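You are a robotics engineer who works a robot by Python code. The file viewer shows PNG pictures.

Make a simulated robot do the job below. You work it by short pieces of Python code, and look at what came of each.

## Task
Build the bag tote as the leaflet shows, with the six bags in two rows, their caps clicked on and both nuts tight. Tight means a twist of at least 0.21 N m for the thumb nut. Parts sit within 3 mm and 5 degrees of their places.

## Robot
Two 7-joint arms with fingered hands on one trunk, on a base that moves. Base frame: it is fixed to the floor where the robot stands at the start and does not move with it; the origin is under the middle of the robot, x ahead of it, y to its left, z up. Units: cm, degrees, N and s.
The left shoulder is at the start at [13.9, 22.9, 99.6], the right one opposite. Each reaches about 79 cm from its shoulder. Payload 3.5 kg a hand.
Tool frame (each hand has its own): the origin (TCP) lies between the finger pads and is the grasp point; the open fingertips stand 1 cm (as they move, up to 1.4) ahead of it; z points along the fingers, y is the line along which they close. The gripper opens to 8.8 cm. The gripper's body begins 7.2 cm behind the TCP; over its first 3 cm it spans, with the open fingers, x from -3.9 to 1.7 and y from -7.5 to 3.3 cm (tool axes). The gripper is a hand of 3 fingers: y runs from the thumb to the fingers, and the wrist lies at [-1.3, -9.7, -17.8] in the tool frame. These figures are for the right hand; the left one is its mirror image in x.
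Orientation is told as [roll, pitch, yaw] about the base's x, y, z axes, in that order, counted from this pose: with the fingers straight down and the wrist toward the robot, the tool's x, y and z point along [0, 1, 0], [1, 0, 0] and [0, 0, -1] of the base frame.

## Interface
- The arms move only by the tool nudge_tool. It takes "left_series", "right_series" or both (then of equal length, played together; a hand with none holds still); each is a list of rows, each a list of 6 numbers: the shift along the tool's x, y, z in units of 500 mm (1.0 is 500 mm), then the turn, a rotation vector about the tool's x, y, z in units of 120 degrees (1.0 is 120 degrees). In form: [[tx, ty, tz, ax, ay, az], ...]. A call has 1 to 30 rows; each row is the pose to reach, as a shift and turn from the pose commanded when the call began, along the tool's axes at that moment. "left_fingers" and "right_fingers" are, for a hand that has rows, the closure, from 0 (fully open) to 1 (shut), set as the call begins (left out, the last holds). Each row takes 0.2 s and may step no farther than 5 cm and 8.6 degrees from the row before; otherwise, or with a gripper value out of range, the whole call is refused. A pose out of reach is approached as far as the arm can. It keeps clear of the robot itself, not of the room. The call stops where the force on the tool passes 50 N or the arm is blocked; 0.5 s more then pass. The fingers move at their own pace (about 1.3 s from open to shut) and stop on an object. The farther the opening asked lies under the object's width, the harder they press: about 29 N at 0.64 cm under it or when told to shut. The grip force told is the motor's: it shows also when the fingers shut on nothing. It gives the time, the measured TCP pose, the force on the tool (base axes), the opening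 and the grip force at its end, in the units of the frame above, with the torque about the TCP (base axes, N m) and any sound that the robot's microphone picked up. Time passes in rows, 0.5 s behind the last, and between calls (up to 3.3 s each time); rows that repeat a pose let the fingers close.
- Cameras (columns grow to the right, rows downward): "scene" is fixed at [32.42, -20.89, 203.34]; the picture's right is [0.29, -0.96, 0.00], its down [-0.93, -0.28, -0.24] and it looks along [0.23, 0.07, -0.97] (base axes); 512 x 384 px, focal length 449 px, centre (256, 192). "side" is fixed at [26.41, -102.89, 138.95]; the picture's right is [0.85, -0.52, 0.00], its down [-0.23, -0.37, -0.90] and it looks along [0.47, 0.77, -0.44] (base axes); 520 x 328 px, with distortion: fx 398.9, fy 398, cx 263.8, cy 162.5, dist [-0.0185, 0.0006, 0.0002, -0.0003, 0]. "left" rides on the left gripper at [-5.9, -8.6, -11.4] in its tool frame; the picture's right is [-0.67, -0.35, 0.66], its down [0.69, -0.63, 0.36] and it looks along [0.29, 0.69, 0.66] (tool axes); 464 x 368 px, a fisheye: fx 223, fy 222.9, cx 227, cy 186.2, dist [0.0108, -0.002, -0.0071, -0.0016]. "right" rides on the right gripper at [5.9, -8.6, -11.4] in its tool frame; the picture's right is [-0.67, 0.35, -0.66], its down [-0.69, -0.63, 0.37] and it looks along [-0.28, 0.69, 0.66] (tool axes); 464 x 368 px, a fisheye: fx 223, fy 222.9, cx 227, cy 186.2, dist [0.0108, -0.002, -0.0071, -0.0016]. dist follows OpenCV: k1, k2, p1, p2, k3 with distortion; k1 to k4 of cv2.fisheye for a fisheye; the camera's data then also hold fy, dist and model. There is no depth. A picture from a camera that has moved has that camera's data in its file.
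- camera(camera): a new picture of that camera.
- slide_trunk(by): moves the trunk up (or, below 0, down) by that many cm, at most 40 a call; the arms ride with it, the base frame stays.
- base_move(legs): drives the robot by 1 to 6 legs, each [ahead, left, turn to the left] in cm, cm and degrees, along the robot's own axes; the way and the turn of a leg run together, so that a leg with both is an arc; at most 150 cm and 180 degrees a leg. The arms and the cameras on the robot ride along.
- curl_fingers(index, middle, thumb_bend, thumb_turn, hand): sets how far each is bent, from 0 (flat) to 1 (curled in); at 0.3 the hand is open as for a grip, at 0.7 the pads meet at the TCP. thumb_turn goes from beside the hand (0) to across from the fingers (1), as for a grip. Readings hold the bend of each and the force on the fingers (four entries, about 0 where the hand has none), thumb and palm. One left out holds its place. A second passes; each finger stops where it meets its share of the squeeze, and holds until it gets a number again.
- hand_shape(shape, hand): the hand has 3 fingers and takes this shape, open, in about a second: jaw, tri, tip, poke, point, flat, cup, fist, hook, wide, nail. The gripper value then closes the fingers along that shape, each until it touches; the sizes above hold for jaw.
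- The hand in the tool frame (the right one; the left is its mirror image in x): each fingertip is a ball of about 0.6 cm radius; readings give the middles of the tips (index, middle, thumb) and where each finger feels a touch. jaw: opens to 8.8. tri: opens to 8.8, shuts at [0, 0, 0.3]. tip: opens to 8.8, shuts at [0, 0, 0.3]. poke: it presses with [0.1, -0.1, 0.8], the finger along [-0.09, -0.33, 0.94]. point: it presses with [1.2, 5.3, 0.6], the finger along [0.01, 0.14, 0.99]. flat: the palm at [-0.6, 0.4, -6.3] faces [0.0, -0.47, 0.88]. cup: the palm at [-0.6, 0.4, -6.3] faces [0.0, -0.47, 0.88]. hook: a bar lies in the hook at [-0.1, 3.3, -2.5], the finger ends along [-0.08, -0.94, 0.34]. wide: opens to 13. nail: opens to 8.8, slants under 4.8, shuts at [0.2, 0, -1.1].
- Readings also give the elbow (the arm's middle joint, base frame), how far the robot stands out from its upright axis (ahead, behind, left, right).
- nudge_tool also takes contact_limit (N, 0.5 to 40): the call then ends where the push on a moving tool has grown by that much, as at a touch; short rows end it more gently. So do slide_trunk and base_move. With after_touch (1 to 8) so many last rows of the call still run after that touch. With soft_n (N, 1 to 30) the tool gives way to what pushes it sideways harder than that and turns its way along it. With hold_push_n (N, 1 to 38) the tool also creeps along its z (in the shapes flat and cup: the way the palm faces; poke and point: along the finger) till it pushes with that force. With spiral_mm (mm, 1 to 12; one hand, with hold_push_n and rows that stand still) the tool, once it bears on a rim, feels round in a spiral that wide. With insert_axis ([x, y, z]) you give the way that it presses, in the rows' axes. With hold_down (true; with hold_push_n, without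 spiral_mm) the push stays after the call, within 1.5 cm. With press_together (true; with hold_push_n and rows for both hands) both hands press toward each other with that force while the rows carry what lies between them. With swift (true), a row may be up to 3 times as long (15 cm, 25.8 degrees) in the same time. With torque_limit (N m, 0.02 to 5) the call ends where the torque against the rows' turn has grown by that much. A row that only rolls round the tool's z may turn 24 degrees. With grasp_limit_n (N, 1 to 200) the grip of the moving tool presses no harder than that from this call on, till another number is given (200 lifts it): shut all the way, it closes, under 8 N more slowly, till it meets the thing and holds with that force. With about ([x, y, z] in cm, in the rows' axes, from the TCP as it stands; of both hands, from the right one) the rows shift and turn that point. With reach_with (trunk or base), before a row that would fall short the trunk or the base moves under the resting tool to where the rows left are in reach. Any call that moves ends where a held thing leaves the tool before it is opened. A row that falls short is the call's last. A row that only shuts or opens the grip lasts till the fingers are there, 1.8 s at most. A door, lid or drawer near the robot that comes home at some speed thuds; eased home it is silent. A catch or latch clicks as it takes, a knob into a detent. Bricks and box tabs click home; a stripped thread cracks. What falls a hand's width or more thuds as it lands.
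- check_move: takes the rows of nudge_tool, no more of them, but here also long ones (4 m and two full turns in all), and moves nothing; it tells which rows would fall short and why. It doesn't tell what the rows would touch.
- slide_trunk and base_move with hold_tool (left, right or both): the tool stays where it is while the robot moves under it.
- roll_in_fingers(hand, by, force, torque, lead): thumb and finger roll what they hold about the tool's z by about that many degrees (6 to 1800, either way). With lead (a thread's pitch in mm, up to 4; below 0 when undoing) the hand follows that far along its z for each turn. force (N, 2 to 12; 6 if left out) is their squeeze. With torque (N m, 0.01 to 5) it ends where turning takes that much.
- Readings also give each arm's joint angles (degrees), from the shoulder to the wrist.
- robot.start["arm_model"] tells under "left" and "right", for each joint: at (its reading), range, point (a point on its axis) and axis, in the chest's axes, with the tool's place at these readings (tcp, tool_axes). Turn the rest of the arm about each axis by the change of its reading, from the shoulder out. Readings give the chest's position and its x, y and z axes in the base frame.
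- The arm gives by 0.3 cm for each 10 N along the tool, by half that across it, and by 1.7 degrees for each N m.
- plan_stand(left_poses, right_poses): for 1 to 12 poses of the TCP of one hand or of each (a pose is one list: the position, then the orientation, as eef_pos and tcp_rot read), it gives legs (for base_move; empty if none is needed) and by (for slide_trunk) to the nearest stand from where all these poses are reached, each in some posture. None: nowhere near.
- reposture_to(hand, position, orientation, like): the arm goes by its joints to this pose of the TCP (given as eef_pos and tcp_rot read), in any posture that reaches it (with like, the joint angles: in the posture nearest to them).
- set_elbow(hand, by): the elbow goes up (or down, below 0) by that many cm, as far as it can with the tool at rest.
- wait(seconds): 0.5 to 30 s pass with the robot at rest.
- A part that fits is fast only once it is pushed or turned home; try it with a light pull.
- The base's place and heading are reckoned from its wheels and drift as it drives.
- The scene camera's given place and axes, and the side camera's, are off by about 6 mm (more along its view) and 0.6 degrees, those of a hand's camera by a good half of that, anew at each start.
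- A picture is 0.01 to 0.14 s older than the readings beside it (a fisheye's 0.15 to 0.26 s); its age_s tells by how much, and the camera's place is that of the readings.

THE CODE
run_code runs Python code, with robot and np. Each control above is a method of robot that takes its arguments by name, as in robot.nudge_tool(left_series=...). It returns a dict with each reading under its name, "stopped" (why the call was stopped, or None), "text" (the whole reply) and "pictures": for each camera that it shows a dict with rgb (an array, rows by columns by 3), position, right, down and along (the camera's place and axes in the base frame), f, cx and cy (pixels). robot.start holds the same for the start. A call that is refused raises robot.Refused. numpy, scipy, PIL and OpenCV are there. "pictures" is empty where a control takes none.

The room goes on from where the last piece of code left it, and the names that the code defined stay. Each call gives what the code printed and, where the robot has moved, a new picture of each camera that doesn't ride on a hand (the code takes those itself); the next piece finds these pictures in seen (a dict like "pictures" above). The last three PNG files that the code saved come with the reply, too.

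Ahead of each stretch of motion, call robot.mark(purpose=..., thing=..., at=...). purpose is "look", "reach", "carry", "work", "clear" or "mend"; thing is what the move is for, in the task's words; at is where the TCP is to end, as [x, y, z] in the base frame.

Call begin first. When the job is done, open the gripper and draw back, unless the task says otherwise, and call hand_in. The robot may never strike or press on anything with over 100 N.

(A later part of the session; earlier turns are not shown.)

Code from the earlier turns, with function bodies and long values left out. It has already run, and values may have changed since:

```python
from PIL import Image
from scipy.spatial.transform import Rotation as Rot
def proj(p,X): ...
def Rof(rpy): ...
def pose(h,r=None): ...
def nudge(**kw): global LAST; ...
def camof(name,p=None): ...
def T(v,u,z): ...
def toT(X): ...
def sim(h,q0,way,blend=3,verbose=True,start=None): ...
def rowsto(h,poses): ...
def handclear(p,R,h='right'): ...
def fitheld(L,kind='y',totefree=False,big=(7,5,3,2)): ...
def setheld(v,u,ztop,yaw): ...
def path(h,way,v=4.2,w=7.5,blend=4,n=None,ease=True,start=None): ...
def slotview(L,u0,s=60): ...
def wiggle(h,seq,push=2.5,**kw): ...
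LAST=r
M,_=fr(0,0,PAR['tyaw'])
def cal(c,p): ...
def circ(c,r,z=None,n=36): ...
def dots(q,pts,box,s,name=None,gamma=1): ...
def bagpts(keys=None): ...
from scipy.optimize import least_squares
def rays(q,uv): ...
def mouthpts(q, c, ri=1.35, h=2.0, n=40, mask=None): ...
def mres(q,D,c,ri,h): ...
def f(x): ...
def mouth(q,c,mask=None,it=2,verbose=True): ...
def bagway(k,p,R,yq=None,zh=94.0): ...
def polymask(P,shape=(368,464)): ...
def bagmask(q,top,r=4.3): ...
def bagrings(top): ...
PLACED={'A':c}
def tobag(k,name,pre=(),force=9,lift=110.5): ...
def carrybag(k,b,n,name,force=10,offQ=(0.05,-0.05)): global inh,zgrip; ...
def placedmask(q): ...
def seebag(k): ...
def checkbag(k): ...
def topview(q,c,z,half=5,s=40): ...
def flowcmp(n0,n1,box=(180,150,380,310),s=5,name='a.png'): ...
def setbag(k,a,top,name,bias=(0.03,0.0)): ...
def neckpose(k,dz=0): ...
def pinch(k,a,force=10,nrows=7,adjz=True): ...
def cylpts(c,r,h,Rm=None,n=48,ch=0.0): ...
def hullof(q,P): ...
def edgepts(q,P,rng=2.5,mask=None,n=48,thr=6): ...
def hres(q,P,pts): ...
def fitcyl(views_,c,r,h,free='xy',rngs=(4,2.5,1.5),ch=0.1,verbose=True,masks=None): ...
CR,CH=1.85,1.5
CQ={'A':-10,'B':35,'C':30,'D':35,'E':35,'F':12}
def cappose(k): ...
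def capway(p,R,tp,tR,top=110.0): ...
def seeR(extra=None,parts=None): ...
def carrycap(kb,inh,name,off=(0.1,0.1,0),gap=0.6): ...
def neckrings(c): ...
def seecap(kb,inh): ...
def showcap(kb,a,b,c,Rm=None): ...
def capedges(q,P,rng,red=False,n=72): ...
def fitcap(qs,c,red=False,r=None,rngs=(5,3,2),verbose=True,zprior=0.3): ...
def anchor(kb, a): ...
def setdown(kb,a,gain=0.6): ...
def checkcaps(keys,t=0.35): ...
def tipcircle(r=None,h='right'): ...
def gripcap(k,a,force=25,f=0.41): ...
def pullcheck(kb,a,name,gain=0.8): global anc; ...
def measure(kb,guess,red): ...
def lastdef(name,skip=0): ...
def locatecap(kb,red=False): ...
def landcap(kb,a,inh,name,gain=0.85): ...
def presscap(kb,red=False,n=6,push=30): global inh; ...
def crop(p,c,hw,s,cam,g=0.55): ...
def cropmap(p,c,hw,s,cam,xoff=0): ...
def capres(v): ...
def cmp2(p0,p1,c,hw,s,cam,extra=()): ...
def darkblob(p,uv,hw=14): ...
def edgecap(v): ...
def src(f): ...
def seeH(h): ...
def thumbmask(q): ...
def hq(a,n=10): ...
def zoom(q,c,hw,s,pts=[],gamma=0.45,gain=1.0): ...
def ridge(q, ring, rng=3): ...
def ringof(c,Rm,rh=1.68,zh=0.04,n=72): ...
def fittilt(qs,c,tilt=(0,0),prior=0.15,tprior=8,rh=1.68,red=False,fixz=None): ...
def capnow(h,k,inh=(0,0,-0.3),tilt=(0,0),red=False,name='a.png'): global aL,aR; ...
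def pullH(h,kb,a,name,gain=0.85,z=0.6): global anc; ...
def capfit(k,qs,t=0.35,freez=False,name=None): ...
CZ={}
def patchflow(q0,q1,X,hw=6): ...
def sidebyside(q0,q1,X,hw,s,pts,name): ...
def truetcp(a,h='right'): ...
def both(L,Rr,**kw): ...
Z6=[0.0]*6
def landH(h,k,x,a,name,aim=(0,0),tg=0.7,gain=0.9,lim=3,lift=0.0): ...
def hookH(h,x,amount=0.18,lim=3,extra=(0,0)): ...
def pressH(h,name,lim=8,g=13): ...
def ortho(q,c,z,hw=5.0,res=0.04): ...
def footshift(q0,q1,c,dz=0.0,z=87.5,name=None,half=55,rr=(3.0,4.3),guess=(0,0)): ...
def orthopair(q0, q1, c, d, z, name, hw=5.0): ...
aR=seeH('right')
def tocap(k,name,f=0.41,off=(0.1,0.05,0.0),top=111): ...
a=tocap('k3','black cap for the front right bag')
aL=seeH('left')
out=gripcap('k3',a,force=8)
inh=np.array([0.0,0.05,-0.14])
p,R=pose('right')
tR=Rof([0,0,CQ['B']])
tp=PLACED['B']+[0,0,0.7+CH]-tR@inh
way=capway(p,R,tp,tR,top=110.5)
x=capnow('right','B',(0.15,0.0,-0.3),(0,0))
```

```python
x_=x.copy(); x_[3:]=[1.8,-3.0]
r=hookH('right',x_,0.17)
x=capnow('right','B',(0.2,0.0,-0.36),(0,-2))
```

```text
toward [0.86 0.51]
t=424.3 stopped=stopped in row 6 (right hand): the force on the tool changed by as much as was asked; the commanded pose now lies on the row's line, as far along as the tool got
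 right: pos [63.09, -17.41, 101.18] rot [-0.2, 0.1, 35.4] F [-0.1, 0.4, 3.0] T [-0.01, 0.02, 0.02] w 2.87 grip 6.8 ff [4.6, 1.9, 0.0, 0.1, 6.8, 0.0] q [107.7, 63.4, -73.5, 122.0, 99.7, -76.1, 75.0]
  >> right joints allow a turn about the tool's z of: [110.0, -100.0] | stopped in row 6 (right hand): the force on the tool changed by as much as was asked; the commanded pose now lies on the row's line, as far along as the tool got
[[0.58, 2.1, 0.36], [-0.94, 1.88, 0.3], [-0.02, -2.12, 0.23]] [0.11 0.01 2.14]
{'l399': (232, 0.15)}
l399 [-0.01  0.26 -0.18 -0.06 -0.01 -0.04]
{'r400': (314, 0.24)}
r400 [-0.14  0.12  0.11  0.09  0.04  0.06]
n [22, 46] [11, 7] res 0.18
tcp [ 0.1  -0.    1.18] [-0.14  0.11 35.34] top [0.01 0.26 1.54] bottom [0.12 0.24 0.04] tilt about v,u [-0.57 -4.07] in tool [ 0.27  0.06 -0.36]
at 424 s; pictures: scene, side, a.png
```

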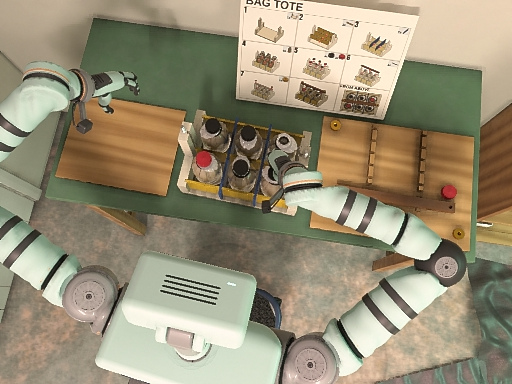

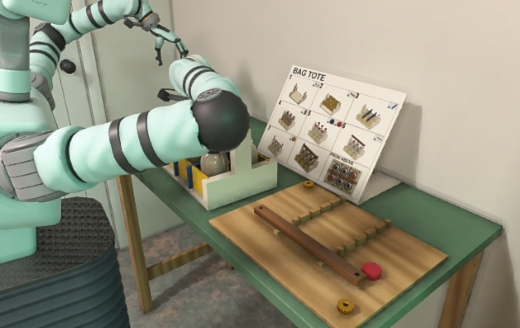

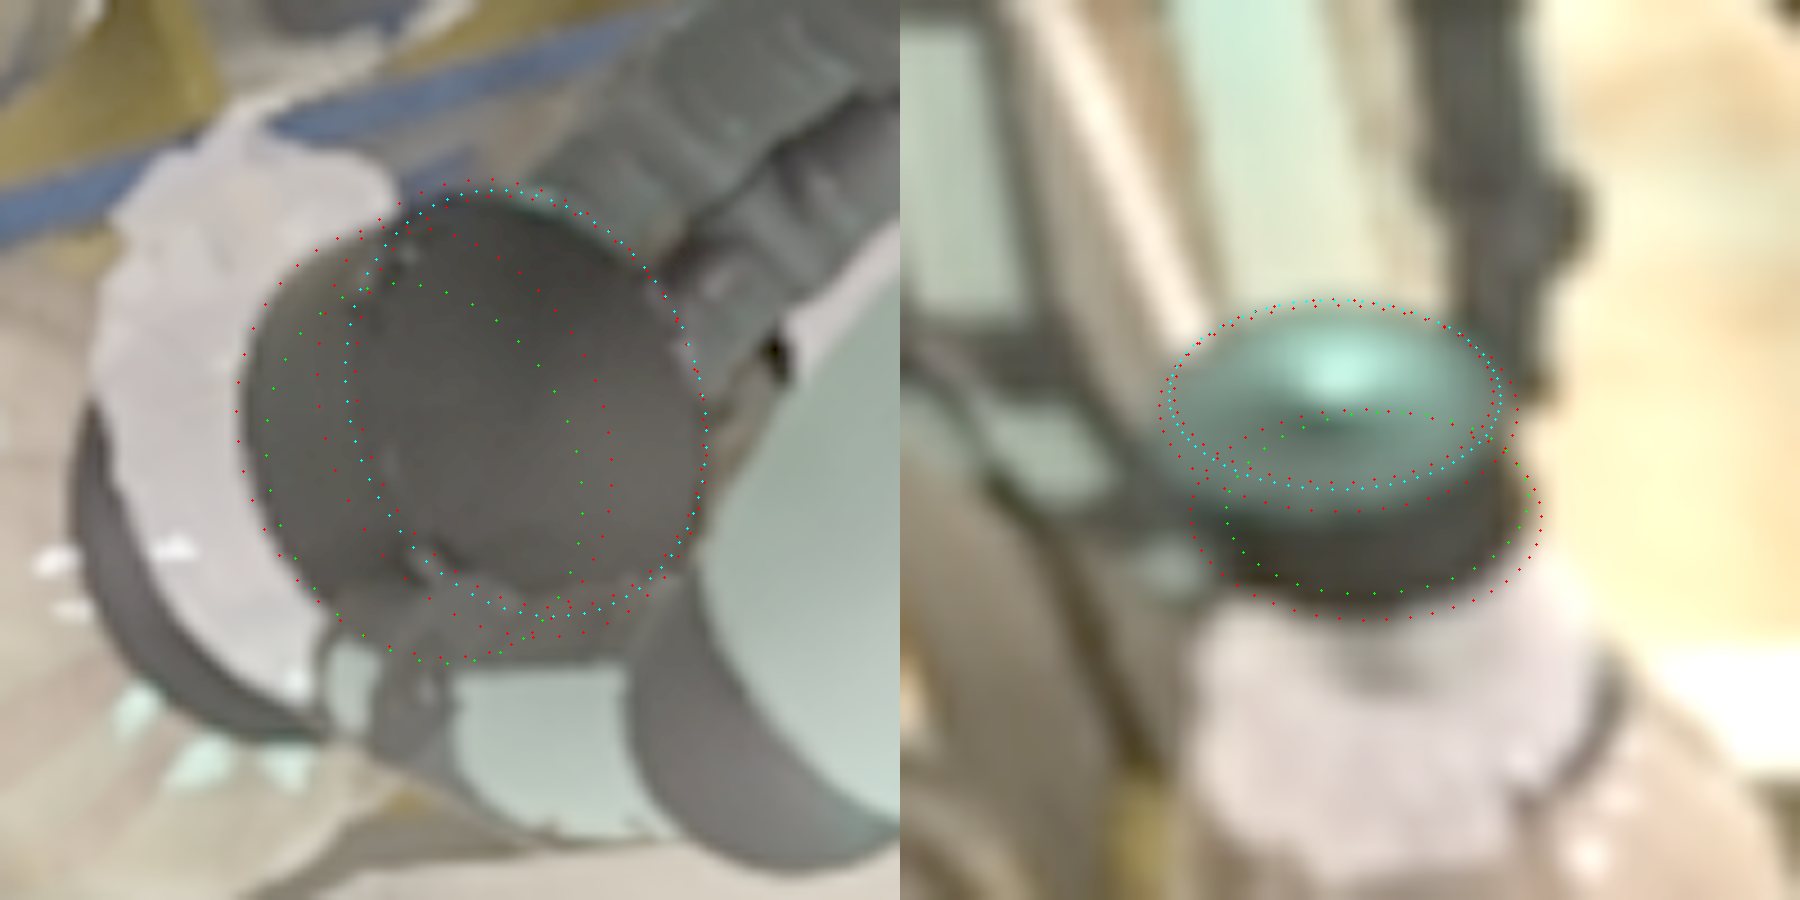

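```python
def botfit(q,c,zb,r=1.85,red=False):
    c=np.r_[c[:2],zb]
    for rg in (3,2):
        P=capedges(q,cylpts(c+[0,0,1.5],r,1.5,ch=0.2),rg,red,n=120)
        U=proj(q,circ(c,r,n=200) if 'n' in circ.__code__.co_varnames else circ(c,r)); Ut=proj(q,circ(c+[0,0,1.4],r))
        ax=U.mean(0)-Ut.mean(0); ax/=np.linalg.norm(ax); P=P[((P-U.mean(0))@ax)>0.15*np.ptp(U@ax)/2]
        if np.linalg.norm(q['position']-c)<20: P=P[~thumbmask(q)[np.round(P[:,1]).astype(int),np.round(P[:,0]).astype(int)]]
        s=least_squares(lambda v:hres(q,circ(np.r_[v,zb],r),P),c[:2],loss='cauchy',f_scale=0.3,diff_step=1e-5); c=np.r_[s.x,zb]
    return c,len(P),float(np.median(np.abs(s.fun)))
nC=T(4.755,-0.185,99.84); nB=PLACED['B']
for nm,n0,zb in (('r373',nC,99.92+0.6),('r375',nC,99.92),('r377',nC,98.8),('r379',nC,98.77),('l372',nC,100.52),('l374',nC,99.92),('l376',nC,98.8),('l378',nC,98.77),('r396',nB,99.92+0.67),('r398',nB,99.92),('r400',nB,99.92),('l395',nB,100.59),('l397',nB,99.92),('l399',nB,99.92)):
    c,n,res=botfit(camof(nm),n0,zb); print(nm,(toT(c)-toT(n0))[:2],n,round(res,2))
q=camof('l392'); qn=hq(aL,8)
P=[circ(nB,1.6),circ(nB,1.32)]
Image.fromarray(np.hstack([zoom(q,nB,22,20,P,gamma=1),zoom(qn,nB,22,20,P,gamma=1)])).save('a.png')
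Image.fromarray(np.hstack([zoom(camof('r371'),nB,30,14,P,gamma=1),zoom(camof('r390'),nB,30,14,P,gamma=1)])).save('b.png')
print([toT(mouth(camof(n_),nB,verbose=False)) for n_ in ('r371','r369','r343')])
```

```text
r373 [-0.02  0.15] 24 0.09
r375 [ 0.04 -0.1 ] 28 0.14
r377 [-0.13  0.06] 29 0.1
r379 [-0.1   0.08] 28 0.05
l372 [0.02 0.18] 36 0.18
l374 [ 0.08 -0.2 ] 39 0.12
l376 [-0.07  0.06] 36 0.1
l378 [-0.04  0.03] 38 0.1
r396 [-0.15  0.42] 30 0.08
r398 [-0.15  0.03] 30 0.09
r400 [0.03 0.22] 30 0.09
l395 [-0.02  0.6 ] 41 0.05
l397 [-0.05  0.11] 41 0.03
l399 [0.17 0.34] 40 0.08
[array([-4.65, -8.74, 99.84]), array([-4.65, -8.75, 99.84]), array([-4.64, -8.74, 99.84])]
at 424 s; pictures: a.png, b.png
```

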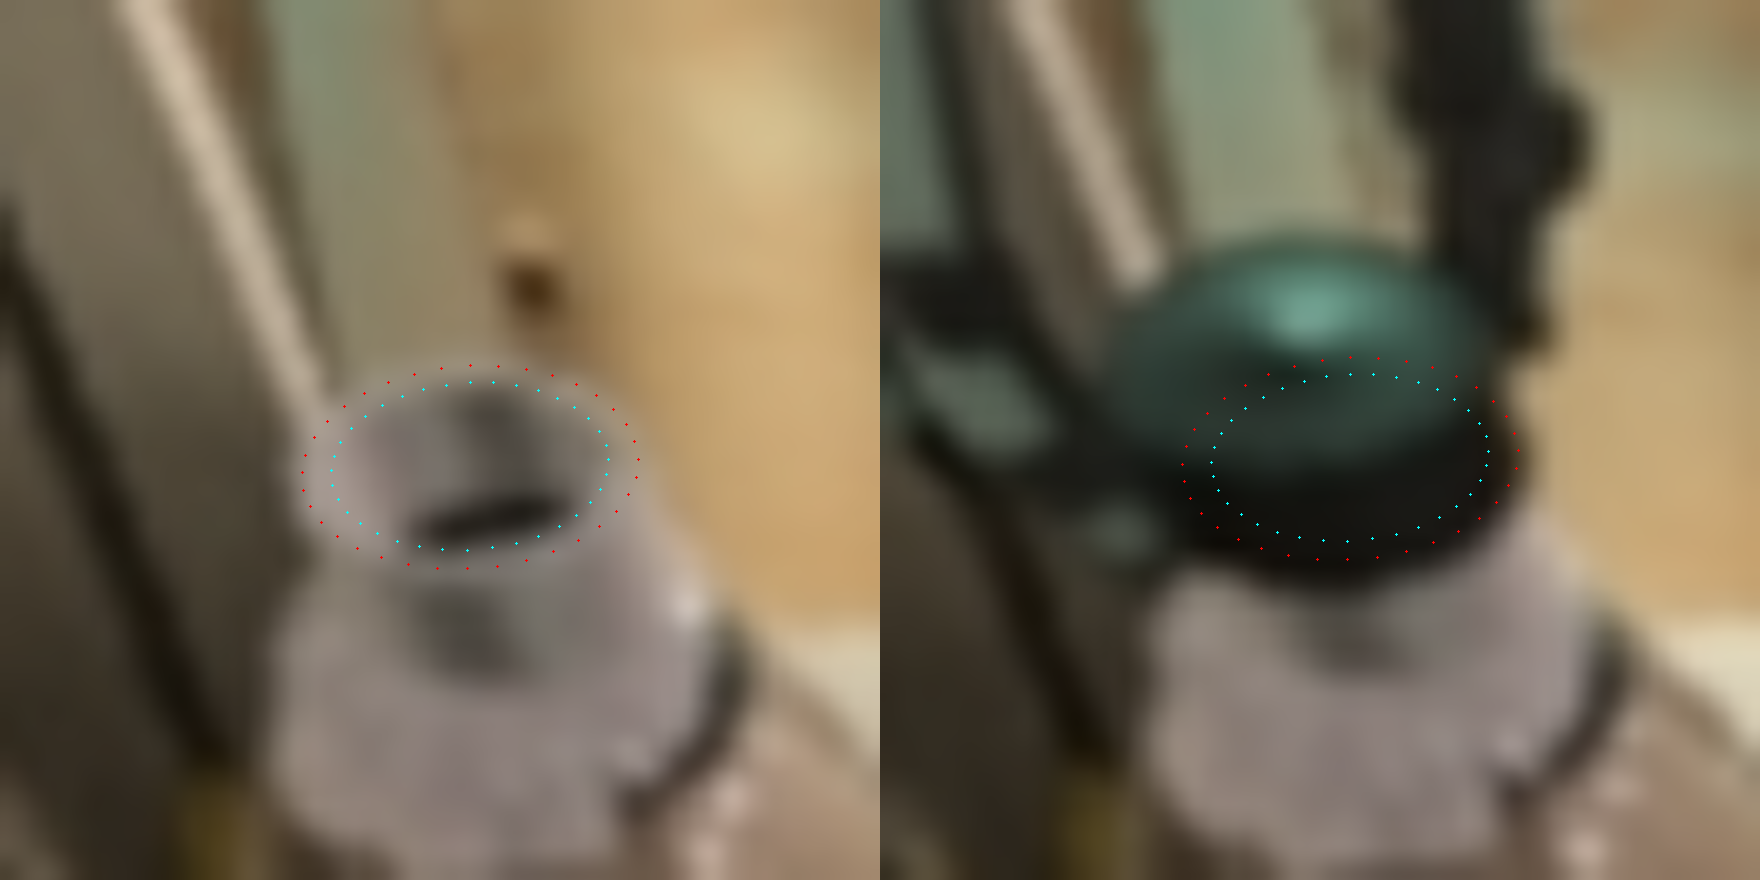

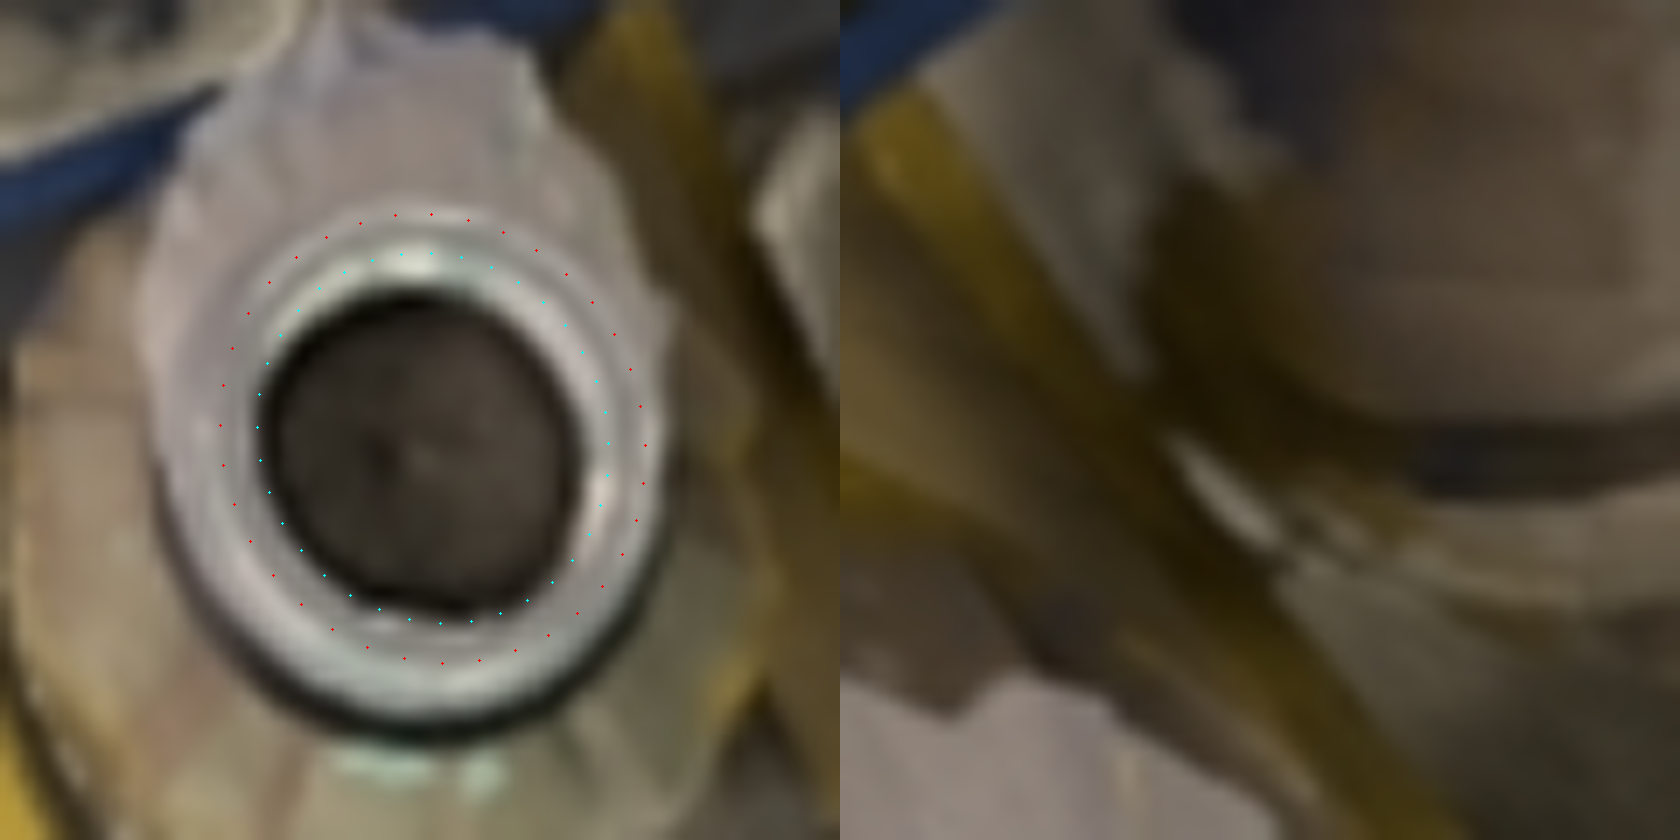

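```python
def tilthook(h,a,k,off,ang=7,over=0.1,lift=0.1,lim=3.5,inh=(0.15,0.02,1.2)):
    # off: where the cap's lower edge stands from the neck (v,u); that side is dipped, drawn against the neck, and the cap levelled on the way down
    p,R=pose(h); b=p+R@np.array(inh); dl=np.linalg.norm(off); e=M@np.r_[off,0]/dl; ax=np.cross([0,0,1.],e)
    def P(th,s,z): D=Rot.from_rotvec(ax*np.radians(th)).as_matrix(); return (b+D@(p-b)+e*s+[0,0,z],D@R)
    s=-(dl+over)
    rows=[P(ang*0.5,0,lift),P(ang,0,lift-0.03),P(ang,s*0.5,lift-0.05),P(ang,s,lift-0.05),P(ang,s,lift-0.08)]
    rows+=[P(ang*max(0,1-z/0.45),s+over*min(1,z/0.9),-z) for z in np.arange(0.08,1.7,0.14)]
    r=nudge(**{h+'_series':rowsto(h,rows)},contact_limit=lim); print(r[h+'_fingertips']); return r
r=tilthook('right',aR,'B',np.array([0.12,0.22]))
x=capnow('right','B',(0.2,0.0,-0.36),(0,-2))
```

```text
t=427.9 stopped=stopped in row 15 (right hand): the force on the tool changed by as much as was asked; the commanded pose now lies on the row's line, as far along as the tool got
 right: pos [62.96, -17.65, 99.99] rot [-0.4, 0.4, 35.3] F [0.3, 1.0, 0.1] T [-0.01, -0.01, -0.02] w 2.93 grip 7.3 ff [5.5, 1.4, 0.1, 0.0, 6.8, 0.1] q [106.3, 63.7, -74.0, 123.0, 97.9, -75.6, 75.5]
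  >> right joints allow a turn about the tool's z of: [110.0, -100.0] | heard: snap | stopped in row 15 (right hand): the force on the tool changed by as much as was asked; the commanded pose now lies on the row's line, as far along as the tool got
[[0.54, 2.11, 0.27], [-0.94, 1.88, 0.3], [-0.02, -2.12, 0.23]]
{'l401': (234, 0.13)}
l401 [-0.03  0.26 -0.17 -0.05 -0.01 -0.03]
{'r402': (296, 0.25)}
r402 [-0.11 -0.02  0.04  0.06  0.05  0.03]
n [26, 42] [12, 0] res 0.21
tcp [-0.05 -0.29  0.09] [-0.25  0.32 35.3 ] top [-0.12 -0.07  0.42] bottom [-0.01 -0.06 -1.07] tilt about v,u [ 0.33 -4.04] in tool [ 0.22  0.05 -0.33]
at 428 s; pictures: scene, side, a.png
```

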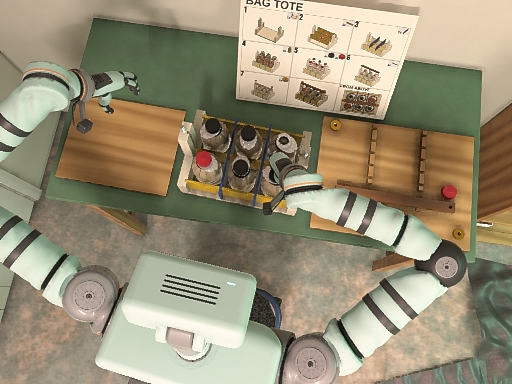

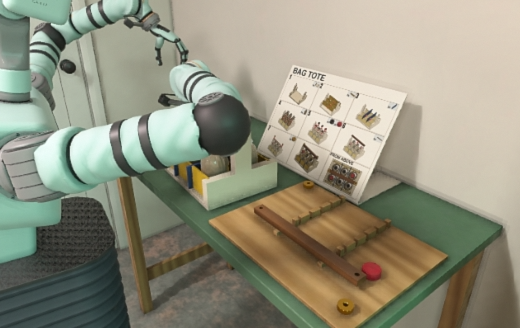

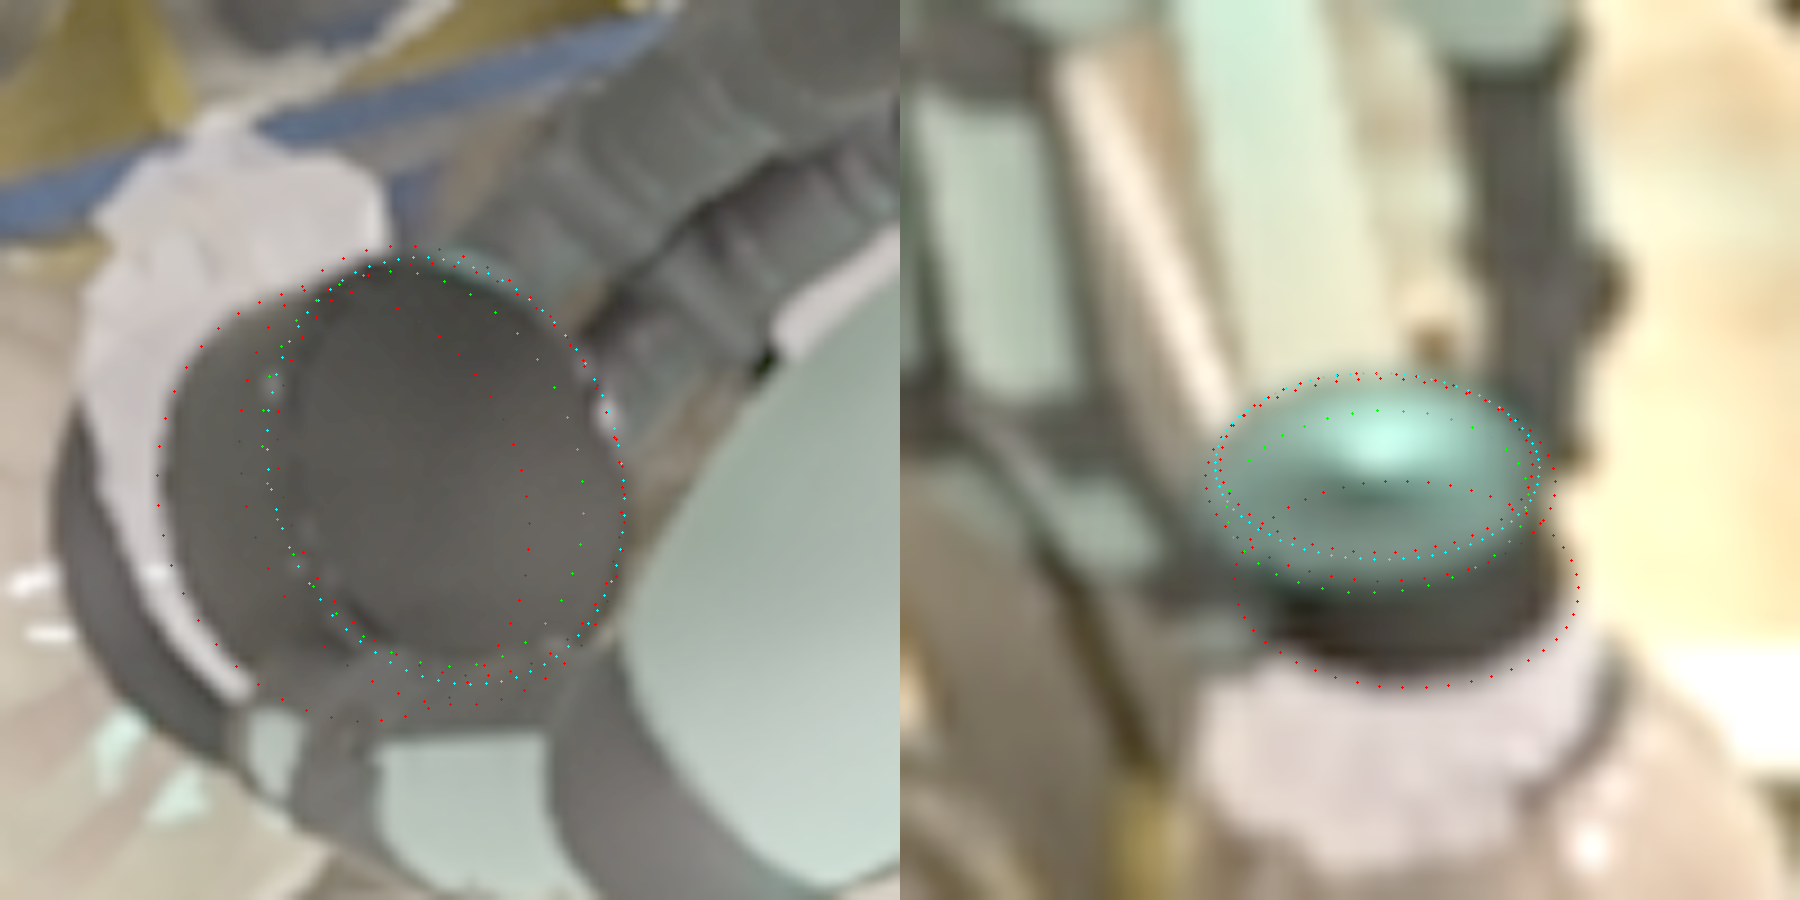

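```python
pressH('right','black cap on the front right bag',g=12)
aL=seeH('left'); aR=seeH('right'); q0L=hq(aL,4); q0R=hq(aR,4)
cb=capfit('B',[q0R,q0L],t=0.42,freez=True); tb=truetcp(aR)[0]; c0=PLACED['B'].copy()
a=pullH('right','B',aR,'black cap on the front right bag',gain=0.9,z=0.75)
aL=seeH('left'); aR=a; qL=hq(aL,4); qR=hq(aR,4)
PLACED['B']=T(-4.5,-9,99.84); ca=capfit('B',[qR,qL],t=0.9,freez=True); print('cap moved',M.T@(ca-cb),'tcp moved',M.T@(truetcp(aR)[0]-tb))
dd=ca-cb; orthopair(q0R,qR,c0,dd,88.5,'b.png'); orthopair(q0L,qL,c0,dd,92,'a.png',hw=6)
```

```text
t=429.6 stopped=stopped in row 6 (right hand): the force on the tool changed by as much as was asked; the commanded pose now lies on the row's line, as far along as the tool got
 right: pos [62.89, -17.7, 99.98] rot [-0.4, 0.4, 35.3] F [-0.8, 0.0, 1.9] T [0.02, 0.01, 0.01] w 2.96 grip 12.1 ff [8.5, 2.4, 0.0, 0.1, 11.0, 0.1] q [106.2, 63.7, -74.0, 123.0, 97.7, -75.5, 75.4]
  >> right joints allow a turn about the tool's z of: [110.0, -100.0] | stopped in row 6 (right hand): the force on the tool changed by as much as was asked; the commanded pose now lies on the row's line, as far along as the tool got
[[0.54, 2.11, 0.27], [-1.05, 1.75, 0.2], [-0.02, -2.1, 0.18]] [0.18 0.02 2.13]
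{'l403': (233, 0.14)}
l403 [-0.03  0.25 -0.12 -0.06  0.01 -0.02]
{'r404': (298, 0.24)}
r404 [-0.11 -0.07  0.04  0.12  0.01  0.05]
B cap at [ -4.61  -8.9  100.2 ] err [-0.11  0.1 ] 0.15 r 1.91 [35, 40]
t=431.1 stopped=None
 right: pos [63.18, -17.91, 100.58] rot [-0.4, 0.5, 35.3] F [1.4, -0.4, -2.1] T [0.01, -0.03, -0.02] w 2.96 grip 12.2 ff [8.2, 2.3, 0.1, 0.1, 10.5, 0.1] q [106.8, 64.2, -73.6, 122.6, 99.2, -75.9, 74.6]
  >> right joints allow a turn about the tool's z of: [110.0, -100.0]
mean force [-0.27, -0.31, -2.42]
{'r405': (302, 0.24)}
r405 [-0.02  0.04  0.13  0.05  0.12  0.05]
neck [ -4.54  -8.99 100.47] foot [-4.53 -8.99 86.77] [0.18 0.02 2.13]
{'l406': (231, 0.13)}
l406 [-0.02  0.23 -0.19 -0.04 -0.01 -0.03]
B cap at [ -4.54  -9.1  100.8 ] err [-0.04 -0.1 ] 0.11 r 1.9 [35, 44]
cap moved [ 0.07 -0.2   0.6 ] tcp moved [ 0.1  -0.25  0.63]
at 431 s; pictures: scene, side, b.png, a.png
```

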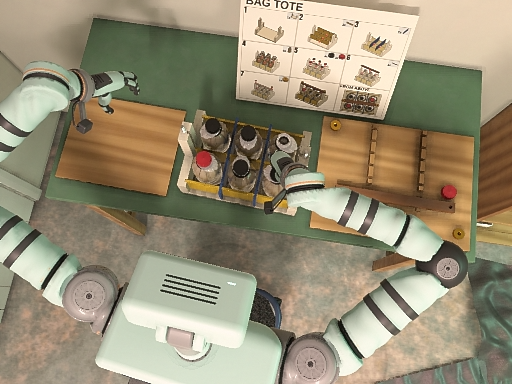

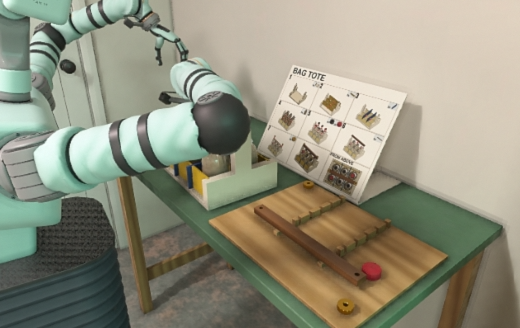

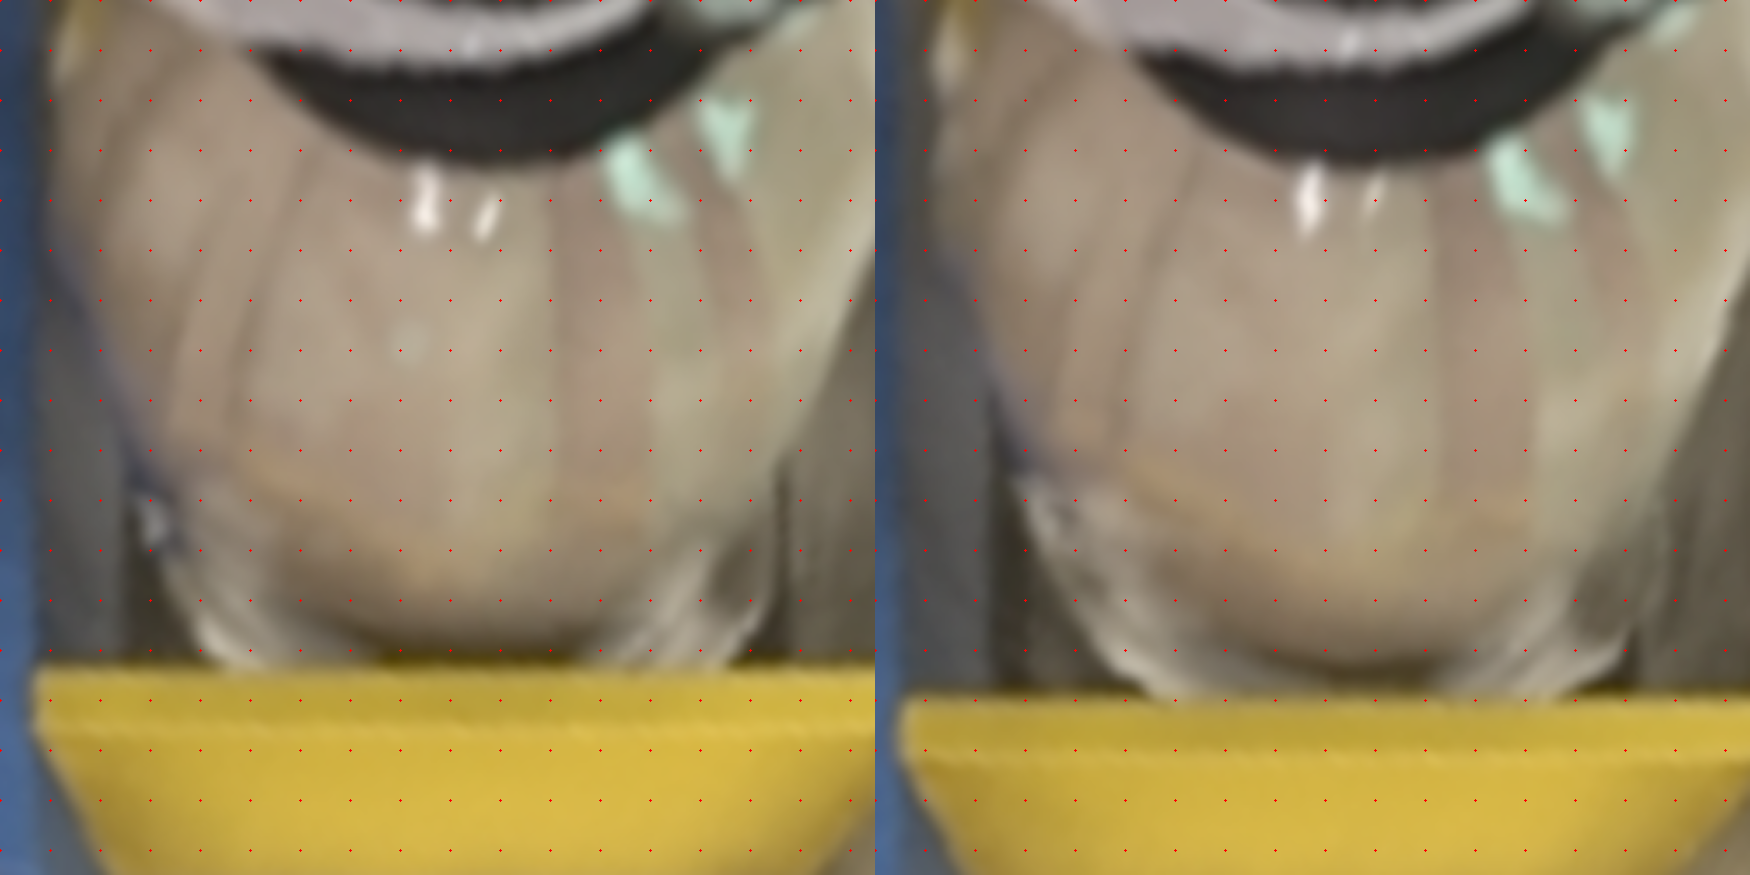

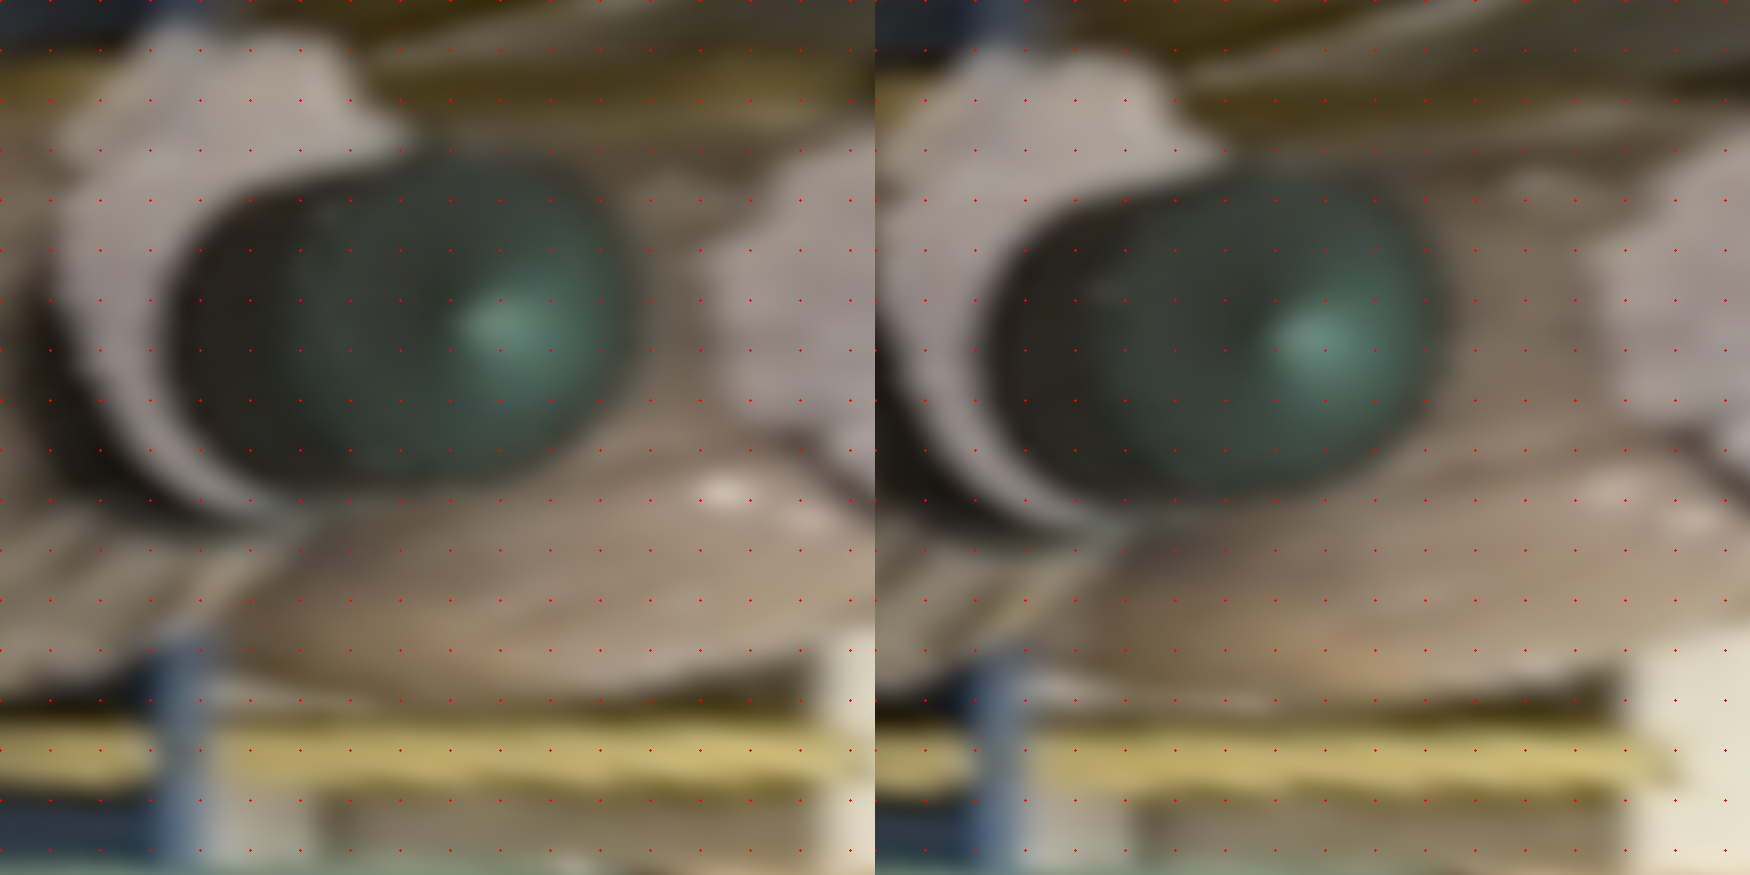

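```python
dd=M@np.array([0.14,-0.26,0.6]); orthopair(camof('r398'),qR,c0,dd,88.5,'b.png'); orthopair(camof('l397'),qL,c0,dd,91,'a.png',hw=6)
```

```text
at 431 s; pictures: b.png, a.png
```

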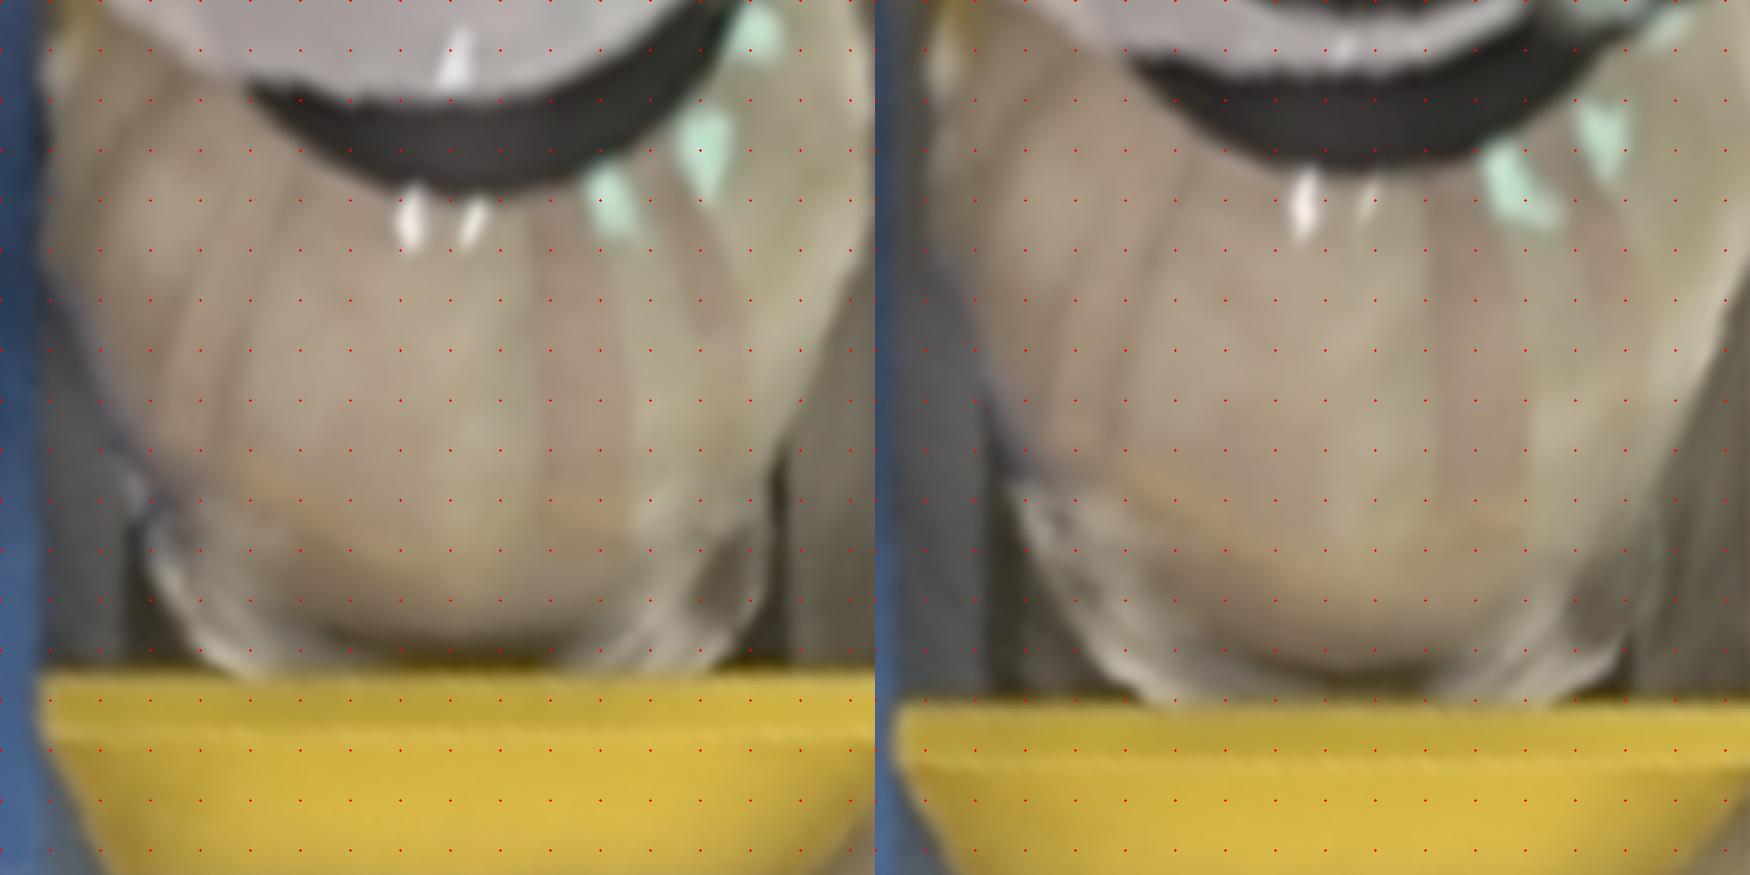

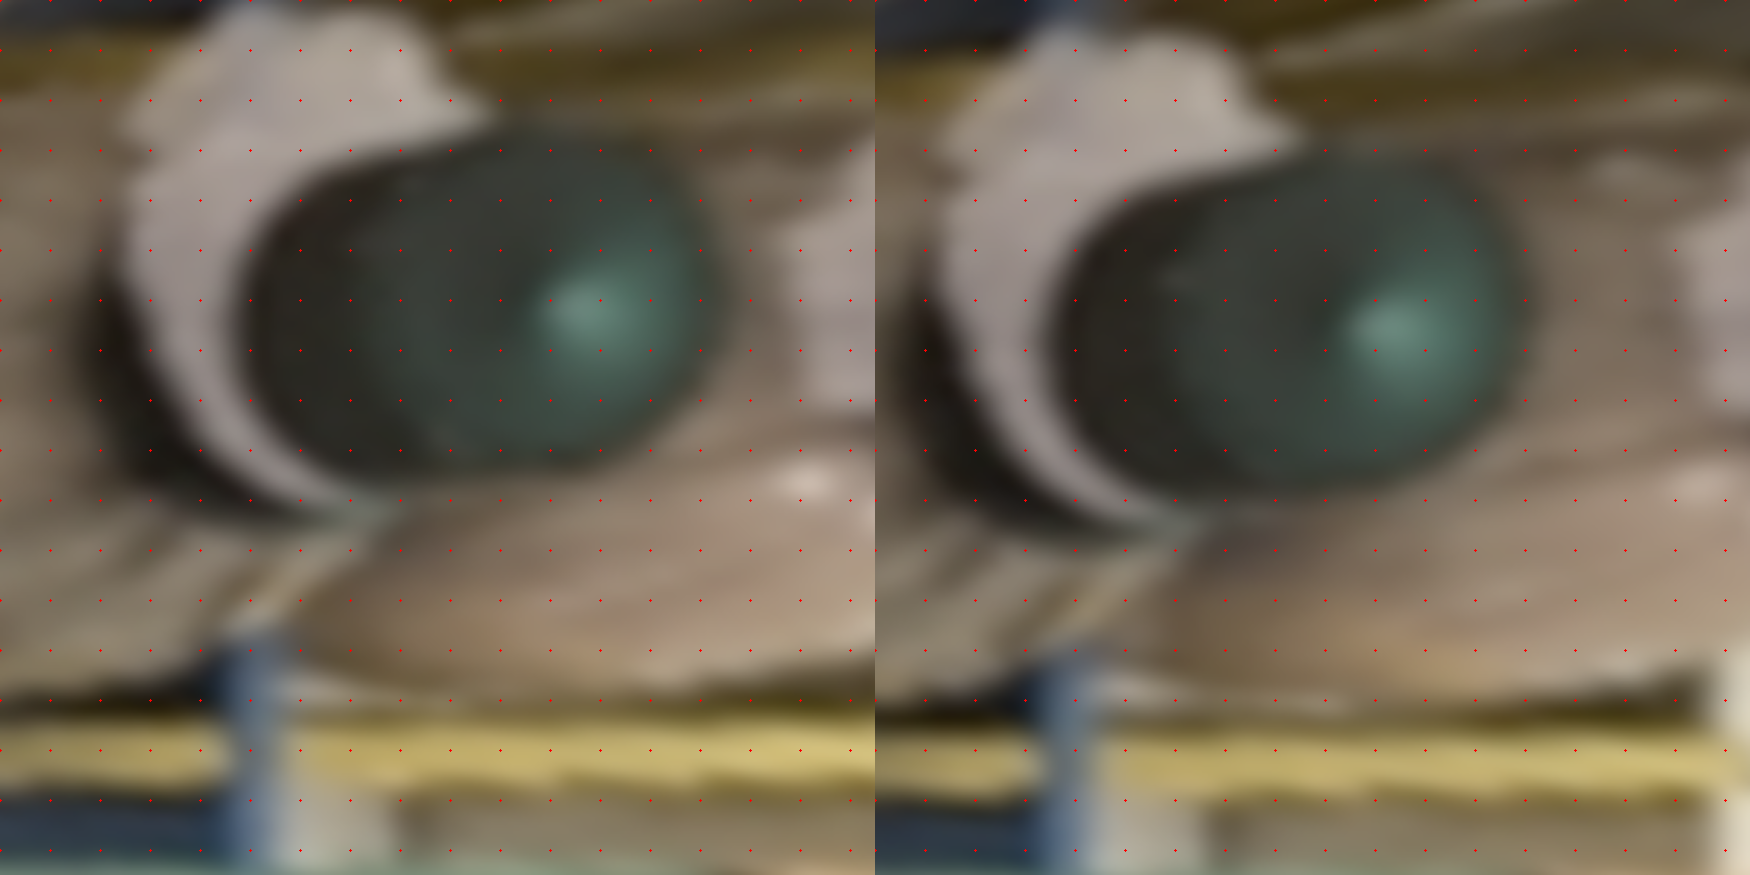

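```python
p,R=pose('right'); d=M@np.array([0.09,0.11,0])
robot.mark(purpose='carry',thing='front right bag',at=list(p+d-[0,0,0.65]))
r=nudge(right_series=rowsto('right',[(p+d-[0,0,z],R) for z in [0.05]+list(np.arange(0.2,1.4,0.14))]),contact_limit=4)
robot.mark(purpose='clear',thing='front right bag',at=list(pose('right')[0]))
r=nudge(right_series=[Z6],right_fingers=0.38)
aL=seeH('left'); aR=seeH('right'); qL=hq(aL,5); qR=hq(aR,5)
ca=capfit('B',[qR,qL],t=0.42,freez=True); capfit('B',[qR],t=0.42); CZ['B']=ca; PLACED['B']=np.r_[ca[:2],99.84]
print(toT(mouth(qR,PLACED['A'])))
dd=M@np.array([0.14,-0.26,0.0]); orthopair(camof('r398'),qR,c0,dd,88.5,'b.png')
```

```text
t=433.5 stopped=stopped in row 8 (right hand): the force on the tool changed by as much as was asked; the commanded pose now lies on the row's line, as far along as the tool got
 right: pos [63.33, -17.8, 100.02] rot [-0.4, 0.4, 35.3] F [0.6, -0.5, 2.5] T [0.03, 0.0, 0.0] w 2.96 grip 12.4 ff [8.2, 2.5, 0.0, 0.1, 11.2, 0.1] q [106.0, 63.7, -73.9, 122.5, 97.8, -75.5, 74.9]
  >> right joints allow a turn about the tool's z of: [110.0, -100.0] | stopped in row 8 (right hand): the force on the tool changed by as much as was asked; the commanded pose now lies on the row's line, as far along as the tool got
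t=434.8 stopped=None
 right: pos [63.33, -17.77, 99.97] rot [-0.4, 0.5, 35.3] F [-0.7, -0.3, -0.4] T [0.02, -0.02, -0.01] w 5.21 grip 0.1 ff [0.0, 0.0, 0.1, 0.1, 0.1, 0.0] q [106.0, 63.6, -73.9, 122.6, 97.8, -75.5, 74.9]
  >> right joints allow a turn about the tool's z of: [110.0, -100.0]
{'l407': (233, 0.14)}
l407 [-0.02  0.23 -0.18 -0.05 -0.01 -0.02]
{'r408': (305, 0.25)}
r408 [-0.16  0.1   0.02  0.04  0.15  0.03]
B cap at [ -4.47  -8.94 100.23] err [0.03 0.06] 0.06 r 1.86 [42, 51]
B cap at [ -4.53  -8.93 100.26] err [-0.03  0.07] 0.07 r 1.83 [41]
mouth [ 72.03 -17.29  99.84] n 40 med res 0.49
[ 4.38 -9.29 99.84]
at 435 s; pictures: scene, side, b.png
```

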